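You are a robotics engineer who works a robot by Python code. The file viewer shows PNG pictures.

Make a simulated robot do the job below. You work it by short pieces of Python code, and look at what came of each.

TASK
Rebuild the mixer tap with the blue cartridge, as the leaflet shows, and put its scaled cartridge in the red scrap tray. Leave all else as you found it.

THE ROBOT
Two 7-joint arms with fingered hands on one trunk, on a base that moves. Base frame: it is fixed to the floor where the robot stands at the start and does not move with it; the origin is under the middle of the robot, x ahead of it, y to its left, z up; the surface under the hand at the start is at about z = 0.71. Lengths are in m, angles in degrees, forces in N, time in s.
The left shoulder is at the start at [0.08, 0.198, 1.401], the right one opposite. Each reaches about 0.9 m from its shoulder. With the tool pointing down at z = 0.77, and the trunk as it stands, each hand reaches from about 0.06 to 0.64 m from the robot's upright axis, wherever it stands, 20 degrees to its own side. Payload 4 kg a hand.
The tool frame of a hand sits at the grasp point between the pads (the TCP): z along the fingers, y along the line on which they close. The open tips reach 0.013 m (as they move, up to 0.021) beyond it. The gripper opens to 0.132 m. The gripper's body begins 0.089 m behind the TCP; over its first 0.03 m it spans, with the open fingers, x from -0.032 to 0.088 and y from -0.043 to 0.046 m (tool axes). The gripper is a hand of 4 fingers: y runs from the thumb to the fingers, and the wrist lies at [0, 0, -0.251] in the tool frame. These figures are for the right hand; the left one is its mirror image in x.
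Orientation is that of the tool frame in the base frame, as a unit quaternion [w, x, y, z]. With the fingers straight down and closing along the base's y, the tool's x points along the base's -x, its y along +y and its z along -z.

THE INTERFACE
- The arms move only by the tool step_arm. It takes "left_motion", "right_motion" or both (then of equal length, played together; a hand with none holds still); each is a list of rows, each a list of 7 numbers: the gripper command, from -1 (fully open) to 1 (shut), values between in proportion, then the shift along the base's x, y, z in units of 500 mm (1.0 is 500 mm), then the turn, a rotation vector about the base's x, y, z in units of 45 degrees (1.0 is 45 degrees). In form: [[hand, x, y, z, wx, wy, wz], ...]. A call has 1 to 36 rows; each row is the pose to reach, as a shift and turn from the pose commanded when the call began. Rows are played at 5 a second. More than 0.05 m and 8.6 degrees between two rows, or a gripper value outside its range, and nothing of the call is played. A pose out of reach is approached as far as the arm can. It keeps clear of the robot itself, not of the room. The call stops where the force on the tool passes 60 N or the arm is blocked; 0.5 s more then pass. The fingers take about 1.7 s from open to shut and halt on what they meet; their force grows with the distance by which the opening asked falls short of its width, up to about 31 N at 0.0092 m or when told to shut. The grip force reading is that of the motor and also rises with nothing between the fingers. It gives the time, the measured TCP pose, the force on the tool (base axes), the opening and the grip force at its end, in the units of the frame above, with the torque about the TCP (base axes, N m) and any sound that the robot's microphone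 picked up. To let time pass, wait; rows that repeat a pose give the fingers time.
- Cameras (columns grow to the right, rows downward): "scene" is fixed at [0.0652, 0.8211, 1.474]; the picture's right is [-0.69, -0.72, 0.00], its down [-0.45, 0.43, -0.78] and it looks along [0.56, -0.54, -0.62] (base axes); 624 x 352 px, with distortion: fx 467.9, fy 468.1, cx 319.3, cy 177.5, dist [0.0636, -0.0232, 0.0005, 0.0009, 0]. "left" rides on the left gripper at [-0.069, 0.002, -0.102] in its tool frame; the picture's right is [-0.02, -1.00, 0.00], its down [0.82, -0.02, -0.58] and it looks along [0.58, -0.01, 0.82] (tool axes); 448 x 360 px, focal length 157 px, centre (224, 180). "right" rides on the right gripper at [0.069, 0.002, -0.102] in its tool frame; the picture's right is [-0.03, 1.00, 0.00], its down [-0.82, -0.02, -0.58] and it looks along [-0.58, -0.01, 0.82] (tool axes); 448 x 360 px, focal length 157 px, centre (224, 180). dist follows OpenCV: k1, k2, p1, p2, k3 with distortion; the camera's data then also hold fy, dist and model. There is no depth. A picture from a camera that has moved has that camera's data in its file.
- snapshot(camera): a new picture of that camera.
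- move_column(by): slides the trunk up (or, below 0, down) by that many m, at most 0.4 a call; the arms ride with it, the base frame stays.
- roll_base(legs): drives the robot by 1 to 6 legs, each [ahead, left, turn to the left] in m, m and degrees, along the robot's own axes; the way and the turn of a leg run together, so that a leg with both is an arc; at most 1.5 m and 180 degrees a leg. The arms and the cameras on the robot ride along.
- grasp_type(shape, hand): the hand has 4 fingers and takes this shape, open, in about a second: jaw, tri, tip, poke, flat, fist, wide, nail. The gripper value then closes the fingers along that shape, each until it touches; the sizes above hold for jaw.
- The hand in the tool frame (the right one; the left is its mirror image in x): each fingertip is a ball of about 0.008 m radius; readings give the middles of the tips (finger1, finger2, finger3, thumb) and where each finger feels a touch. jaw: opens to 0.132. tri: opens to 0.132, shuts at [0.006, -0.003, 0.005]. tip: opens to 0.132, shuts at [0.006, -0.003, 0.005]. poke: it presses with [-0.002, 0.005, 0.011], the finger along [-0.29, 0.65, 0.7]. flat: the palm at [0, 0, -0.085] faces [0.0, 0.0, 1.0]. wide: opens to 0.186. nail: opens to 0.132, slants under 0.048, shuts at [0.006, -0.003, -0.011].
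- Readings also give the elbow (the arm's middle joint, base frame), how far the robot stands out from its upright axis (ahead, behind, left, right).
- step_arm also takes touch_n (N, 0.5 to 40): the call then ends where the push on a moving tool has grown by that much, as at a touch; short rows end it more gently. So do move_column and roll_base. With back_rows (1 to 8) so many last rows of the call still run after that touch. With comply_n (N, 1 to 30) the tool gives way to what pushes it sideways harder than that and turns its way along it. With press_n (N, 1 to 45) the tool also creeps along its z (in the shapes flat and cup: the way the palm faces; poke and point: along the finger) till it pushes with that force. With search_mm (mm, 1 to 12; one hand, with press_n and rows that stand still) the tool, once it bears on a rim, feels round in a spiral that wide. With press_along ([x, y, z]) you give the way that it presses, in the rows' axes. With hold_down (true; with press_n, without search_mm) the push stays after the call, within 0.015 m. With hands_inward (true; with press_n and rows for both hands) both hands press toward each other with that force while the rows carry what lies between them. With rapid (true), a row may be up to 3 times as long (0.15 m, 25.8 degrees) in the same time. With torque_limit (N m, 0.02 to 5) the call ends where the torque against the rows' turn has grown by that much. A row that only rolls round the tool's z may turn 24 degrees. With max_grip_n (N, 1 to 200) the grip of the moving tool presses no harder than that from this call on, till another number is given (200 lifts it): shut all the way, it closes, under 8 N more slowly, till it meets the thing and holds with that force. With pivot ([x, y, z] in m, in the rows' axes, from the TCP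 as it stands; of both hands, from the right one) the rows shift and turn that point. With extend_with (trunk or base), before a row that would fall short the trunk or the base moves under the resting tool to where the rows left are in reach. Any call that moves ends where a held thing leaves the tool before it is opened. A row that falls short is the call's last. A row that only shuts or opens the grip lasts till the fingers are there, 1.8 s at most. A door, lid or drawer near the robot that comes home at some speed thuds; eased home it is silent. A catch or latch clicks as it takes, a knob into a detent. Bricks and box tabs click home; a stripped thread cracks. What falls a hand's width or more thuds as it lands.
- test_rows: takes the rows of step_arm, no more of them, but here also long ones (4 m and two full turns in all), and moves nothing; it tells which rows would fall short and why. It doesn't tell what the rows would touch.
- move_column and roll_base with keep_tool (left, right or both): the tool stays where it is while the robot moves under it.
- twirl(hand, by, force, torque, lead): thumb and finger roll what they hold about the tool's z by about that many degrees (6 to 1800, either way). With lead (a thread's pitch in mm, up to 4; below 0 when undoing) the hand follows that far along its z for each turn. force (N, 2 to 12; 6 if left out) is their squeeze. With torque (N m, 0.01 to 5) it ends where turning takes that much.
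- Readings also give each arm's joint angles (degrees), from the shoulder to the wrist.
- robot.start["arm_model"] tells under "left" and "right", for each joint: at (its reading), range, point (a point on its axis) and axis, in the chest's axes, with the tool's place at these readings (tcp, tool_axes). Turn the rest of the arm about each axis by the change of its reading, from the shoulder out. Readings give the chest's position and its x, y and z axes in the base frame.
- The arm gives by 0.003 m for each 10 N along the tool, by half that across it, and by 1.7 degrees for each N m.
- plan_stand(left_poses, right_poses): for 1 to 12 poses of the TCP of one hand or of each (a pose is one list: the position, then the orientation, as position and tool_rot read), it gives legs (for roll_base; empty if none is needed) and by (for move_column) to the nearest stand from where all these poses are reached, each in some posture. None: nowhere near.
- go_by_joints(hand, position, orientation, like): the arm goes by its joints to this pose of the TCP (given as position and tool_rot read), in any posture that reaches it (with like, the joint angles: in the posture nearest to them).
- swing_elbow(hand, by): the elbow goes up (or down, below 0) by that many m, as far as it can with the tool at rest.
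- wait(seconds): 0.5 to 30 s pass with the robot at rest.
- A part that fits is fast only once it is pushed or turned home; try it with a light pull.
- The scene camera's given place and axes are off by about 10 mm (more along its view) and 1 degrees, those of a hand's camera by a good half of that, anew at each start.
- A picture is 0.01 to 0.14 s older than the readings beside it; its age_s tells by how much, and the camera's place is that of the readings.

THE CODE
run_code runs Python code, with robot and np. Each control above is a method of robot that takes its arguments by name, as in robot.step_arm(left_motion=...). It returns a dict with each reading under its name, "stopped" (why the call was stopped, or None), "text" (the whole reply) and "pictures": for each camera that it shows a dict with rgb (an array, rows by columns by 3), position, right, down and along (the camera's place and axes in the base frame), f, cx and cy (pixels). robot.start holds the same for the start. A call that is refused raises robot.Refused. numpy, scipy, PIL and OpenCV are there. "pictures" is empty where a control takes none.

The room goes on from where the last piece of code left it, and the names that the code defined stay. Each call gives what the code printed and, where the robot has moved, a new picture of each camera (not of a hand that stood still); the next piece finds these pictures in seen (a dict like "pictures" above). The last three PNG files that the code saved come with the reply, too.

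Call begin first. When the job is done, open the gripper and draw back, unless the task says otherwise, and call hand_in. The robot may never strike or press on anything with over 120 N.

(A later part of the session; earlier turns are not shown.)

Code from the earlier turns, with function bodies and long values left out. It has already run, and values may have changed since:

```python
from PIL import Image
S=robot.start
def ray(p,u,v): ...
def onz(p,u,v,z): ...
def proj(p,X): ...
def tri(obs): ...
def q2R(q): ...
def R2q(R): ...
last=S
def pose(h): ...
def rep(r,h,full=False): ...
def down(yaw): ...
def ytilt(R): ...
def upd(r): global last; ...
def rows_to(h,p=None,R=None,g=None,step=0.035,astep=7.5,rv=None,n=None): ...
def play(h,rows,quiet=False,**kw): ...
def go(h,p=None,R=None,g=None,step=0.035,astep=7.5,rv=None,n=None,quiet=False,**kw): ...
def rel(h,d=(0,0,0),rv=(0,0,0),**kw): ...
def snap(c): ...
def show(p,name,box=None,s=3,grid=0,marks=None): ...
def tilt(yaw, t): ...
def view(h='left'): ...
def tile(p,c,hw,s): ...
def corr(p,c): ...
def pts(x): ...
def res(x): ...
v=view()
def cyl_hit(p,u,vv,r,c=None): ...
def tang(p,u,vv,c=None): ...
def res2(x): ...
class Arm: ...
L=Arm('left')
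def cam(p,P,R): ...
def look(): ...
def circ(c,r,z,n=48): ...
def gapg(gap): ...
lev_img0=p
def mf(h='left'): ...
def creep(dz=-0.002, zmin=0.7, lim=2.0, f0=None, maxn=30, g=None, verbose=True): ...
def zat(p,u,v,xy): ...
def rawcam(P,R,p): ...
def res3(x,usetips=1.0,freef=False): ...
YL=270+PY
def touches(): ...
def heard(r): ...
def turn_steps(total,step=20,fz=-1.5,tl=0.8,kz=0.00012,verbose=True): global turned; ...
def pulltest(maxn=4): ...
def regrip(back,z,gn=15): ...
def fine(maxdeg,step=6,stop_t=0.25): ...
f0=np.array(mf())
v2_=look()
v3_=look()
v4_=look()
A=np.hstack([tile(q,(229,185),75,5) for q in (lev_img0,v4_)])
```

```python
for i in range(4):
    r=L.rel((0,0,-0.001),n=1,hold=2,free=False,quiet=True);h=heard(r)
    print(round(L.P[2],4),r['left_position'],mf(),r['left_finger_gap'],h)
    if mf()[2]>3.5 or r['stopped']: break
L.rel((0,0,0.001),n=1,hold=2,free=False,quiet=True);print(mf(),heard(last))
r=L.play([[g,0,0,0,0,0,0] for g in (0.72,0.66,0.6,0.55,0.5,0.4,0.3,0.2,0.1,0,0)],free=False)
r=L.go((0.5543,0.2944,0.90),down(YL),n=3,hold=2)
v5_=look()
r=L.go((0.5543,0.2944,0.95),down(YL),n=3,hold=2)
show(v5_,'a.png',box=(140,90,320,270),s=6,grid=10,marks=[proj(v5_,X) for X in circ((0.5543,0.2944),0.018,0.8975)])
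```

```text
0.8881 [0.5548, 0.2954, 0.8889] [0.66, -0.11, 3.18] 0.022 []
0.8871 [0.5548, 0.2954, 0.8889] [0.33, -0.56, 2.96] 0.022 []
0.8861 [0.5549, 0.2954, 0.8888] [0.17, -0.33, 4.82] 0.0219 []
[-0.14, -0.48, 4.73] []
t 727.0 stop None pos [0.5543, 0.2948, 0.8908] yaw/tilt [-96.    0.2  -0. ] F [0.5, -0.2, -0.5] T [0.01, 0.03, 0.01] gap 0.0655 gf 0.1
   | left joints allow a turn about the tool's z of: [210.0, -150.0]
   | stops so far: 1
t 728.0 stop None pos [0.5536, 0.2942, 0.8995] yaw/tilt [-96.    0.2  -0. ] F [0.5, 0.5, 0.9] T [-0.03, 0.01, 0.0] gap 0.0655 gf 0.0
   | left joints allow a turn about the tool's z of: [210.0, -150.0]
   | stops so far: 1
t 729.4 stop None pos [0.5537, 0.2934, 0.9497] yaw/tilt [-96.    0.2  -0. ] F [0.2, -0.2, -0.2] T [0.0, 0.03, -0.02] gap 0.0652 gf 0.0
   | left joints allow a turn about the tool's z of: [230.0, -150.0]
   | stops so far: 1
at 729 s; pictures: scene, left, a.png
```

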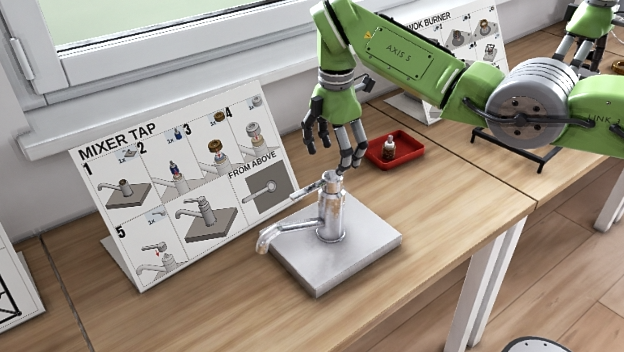

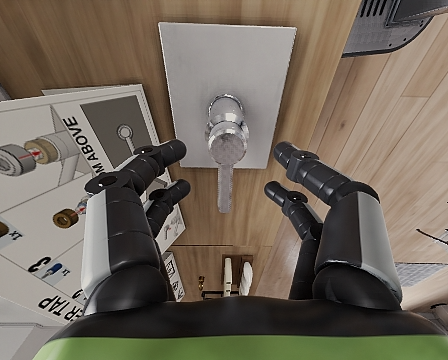

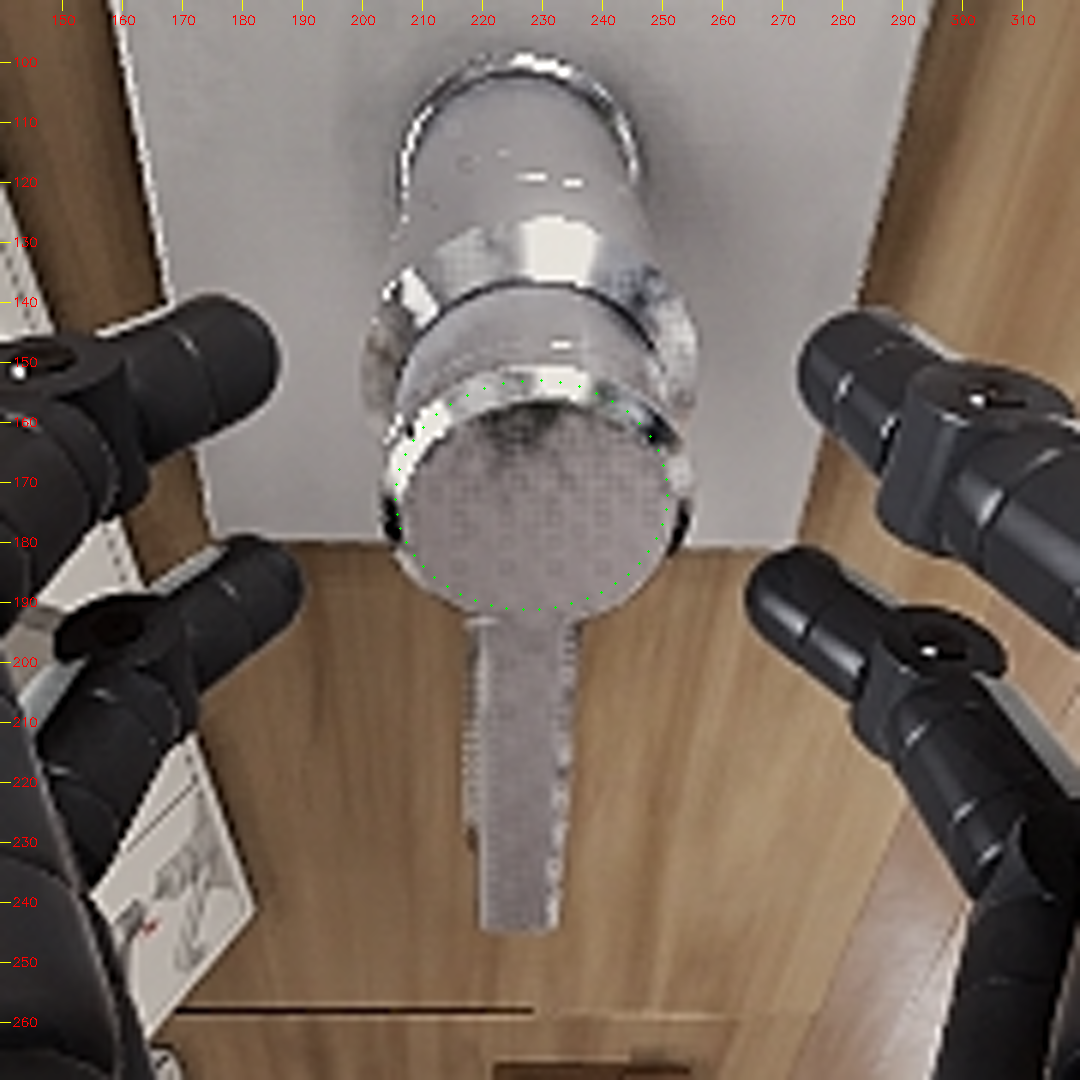

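```python
L.go((0.555,0.2945,0.96),down(180-5.7),g=-1,quiet=True)
L.go((0.50,0.30,0.95),tilt(180-5.7,30),quiet=True)
t=L.test(v['tcp'],v['R']);print(t)
if t.startswith('every'):
    L.go(v['tcp'],v['R'],hold=2)
    w=look()
    A=np.hstack([tile(q,(245,180),50,8)[::-1,::-1] for q in (v,w)]);Image.fromarray(A).save('a.png')
```

```text
every row is in reach
left fingertips at the last pose, as now bent (base frame): [[0.474, 0.226, 0.848], [0.5, 0.224, 0.872], [0.513, 0.371, 0.872], [0.487, 0.374, 0.846]]
t 734.7 stop None pos [0.4901, 0.3006, 0.8629] yaw/tilt [175.3  44.6  -3.6] F [0.2, 0.1, -0.2] T [0.0, 0.0, 0.01] gap 0.1316 gf 0.1
   | left joints allow a turn about the tool's z of: [60.0, -220.0]
   | stops so far: 1
at 735 s; pictures: scene, left, a.png
```

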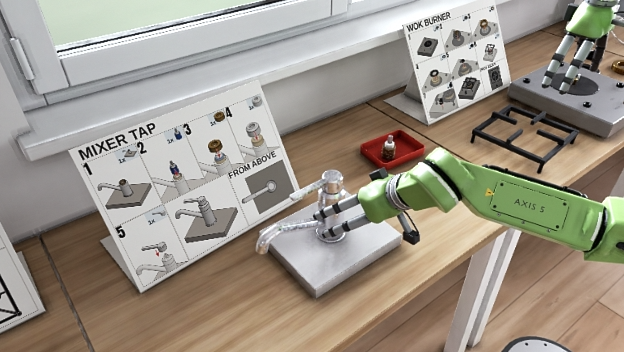

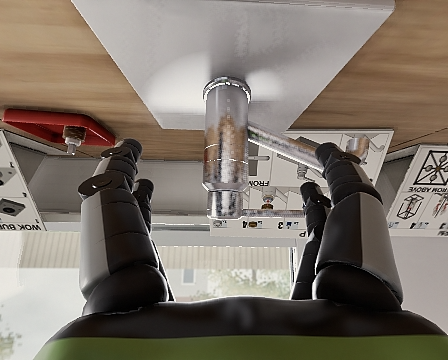

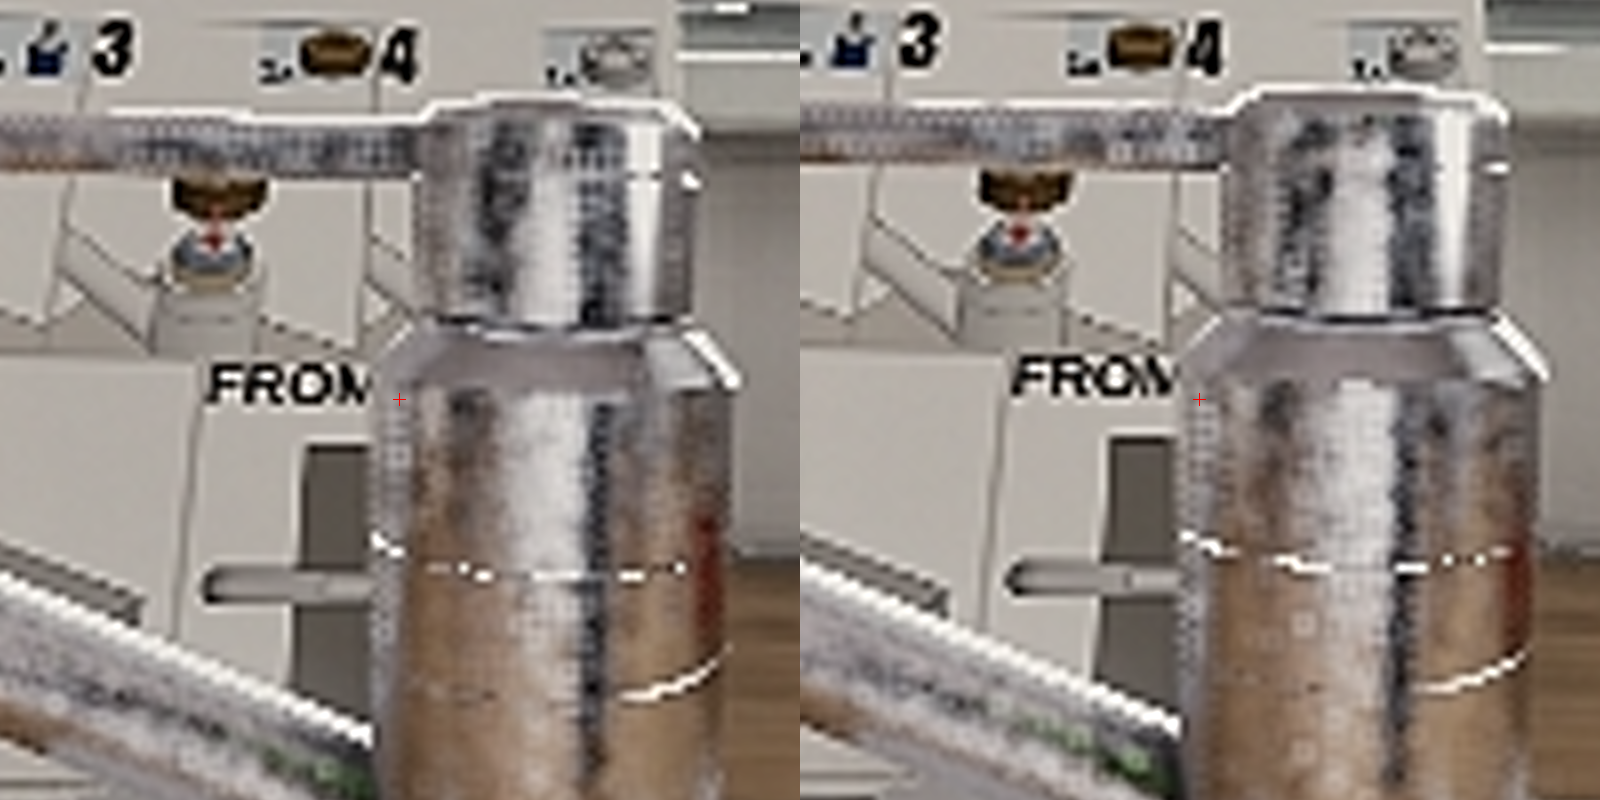

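```python
L.go((0.47,0.30,0.95),tilt(180-5.7,30),quiet=True)
t=L.test((0.41,0.28,0.97),down(180));print(t)
r=L.go((0.41,0.28,0.97),down(180),hold=1)
r=upd(robot.move_column(by=0.04));print(r['stopped'],r['left_position'],r['right_position'])
r=upd(robot.wait(seconds=2));print(heard(r))
f=snap('scene')
A=np.vstack([S['pictures']['scene']['rgb'],f['rgb']])
Image.fromarray(A).resize((1248,1408),Image.BICUBIC).save('a.png')
show(f,'b.png',box=(240,110,500,310),s=5)
```

```text
every row is in reach
left fingertips at the last pose, as now bent (base frame): [[0.392, 0.205, 0.965], [0.428, 0.206, 0.964], [0.428, 0.354, 0.965], [0.391, 0.353, 0.965]]
t 737.5 stop None pos [0.4092, 0.2794, 0.9705] yaw/tilt [-179.5    0.1   -0.1] F [0.2, -0.2, 0.6] T [0.0, 0.0, 0.05] gap 0.1316 gf 0.0
   | left joints allow a turn about the tool's z of: [140.0, -30.0]
   | stops so far: 1
None [0.4099, 0.2791, 1.0113] [0.3517, -0.2257, 1.0516]
[]
at 741 s; pictures: scene, right, left, a.png, b.png
```

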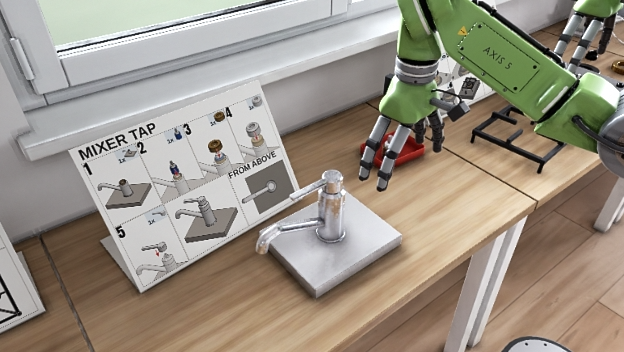

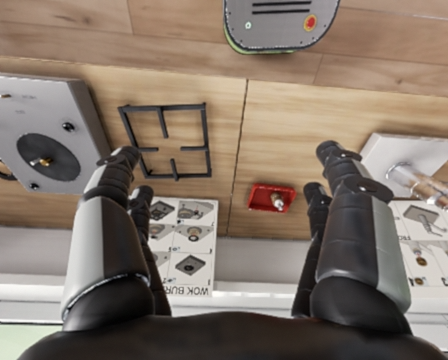

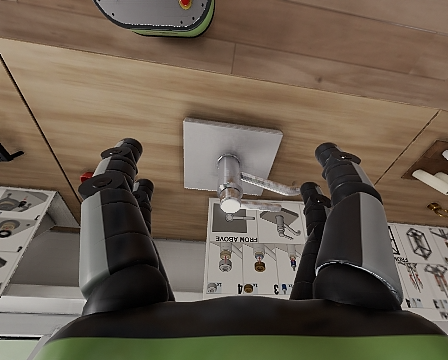

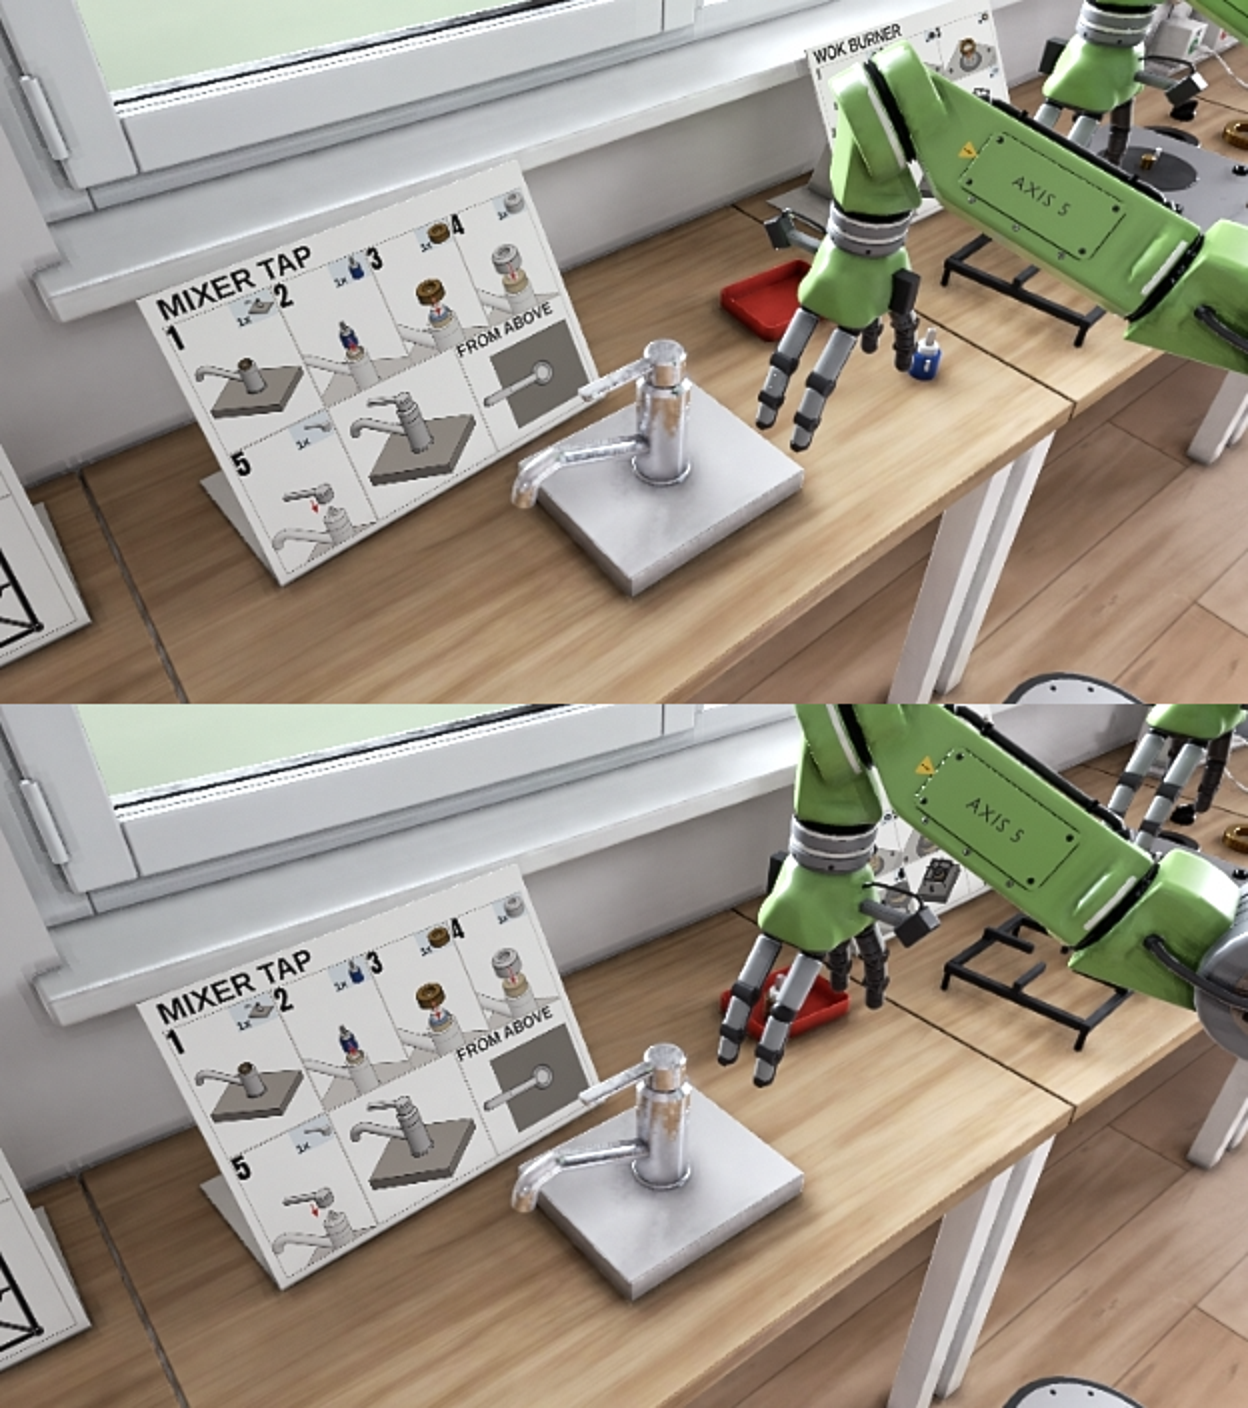

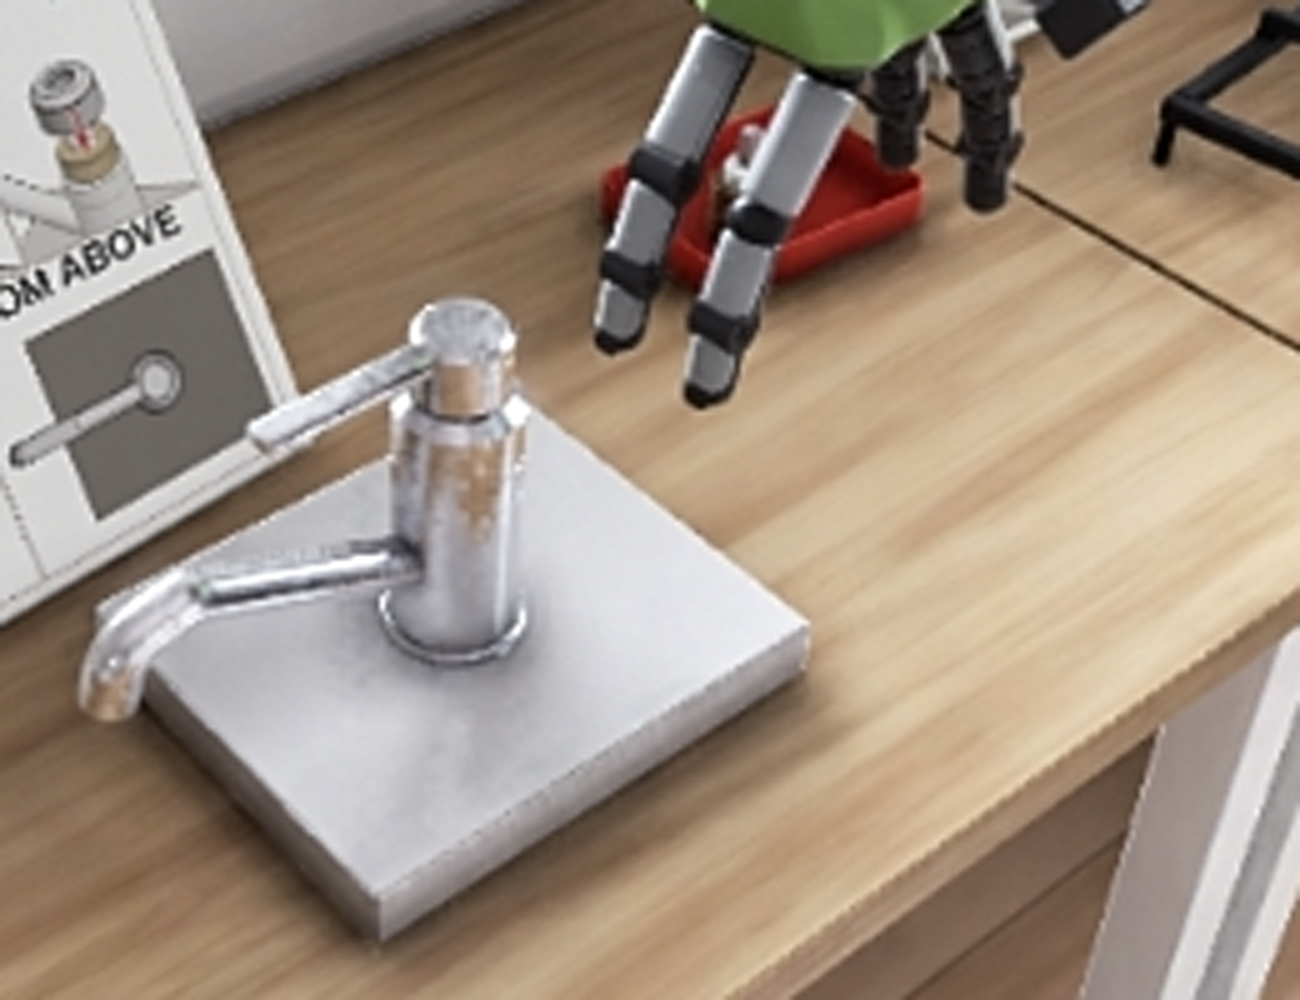

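Request:
hand_in()

```text
Handed in.
```

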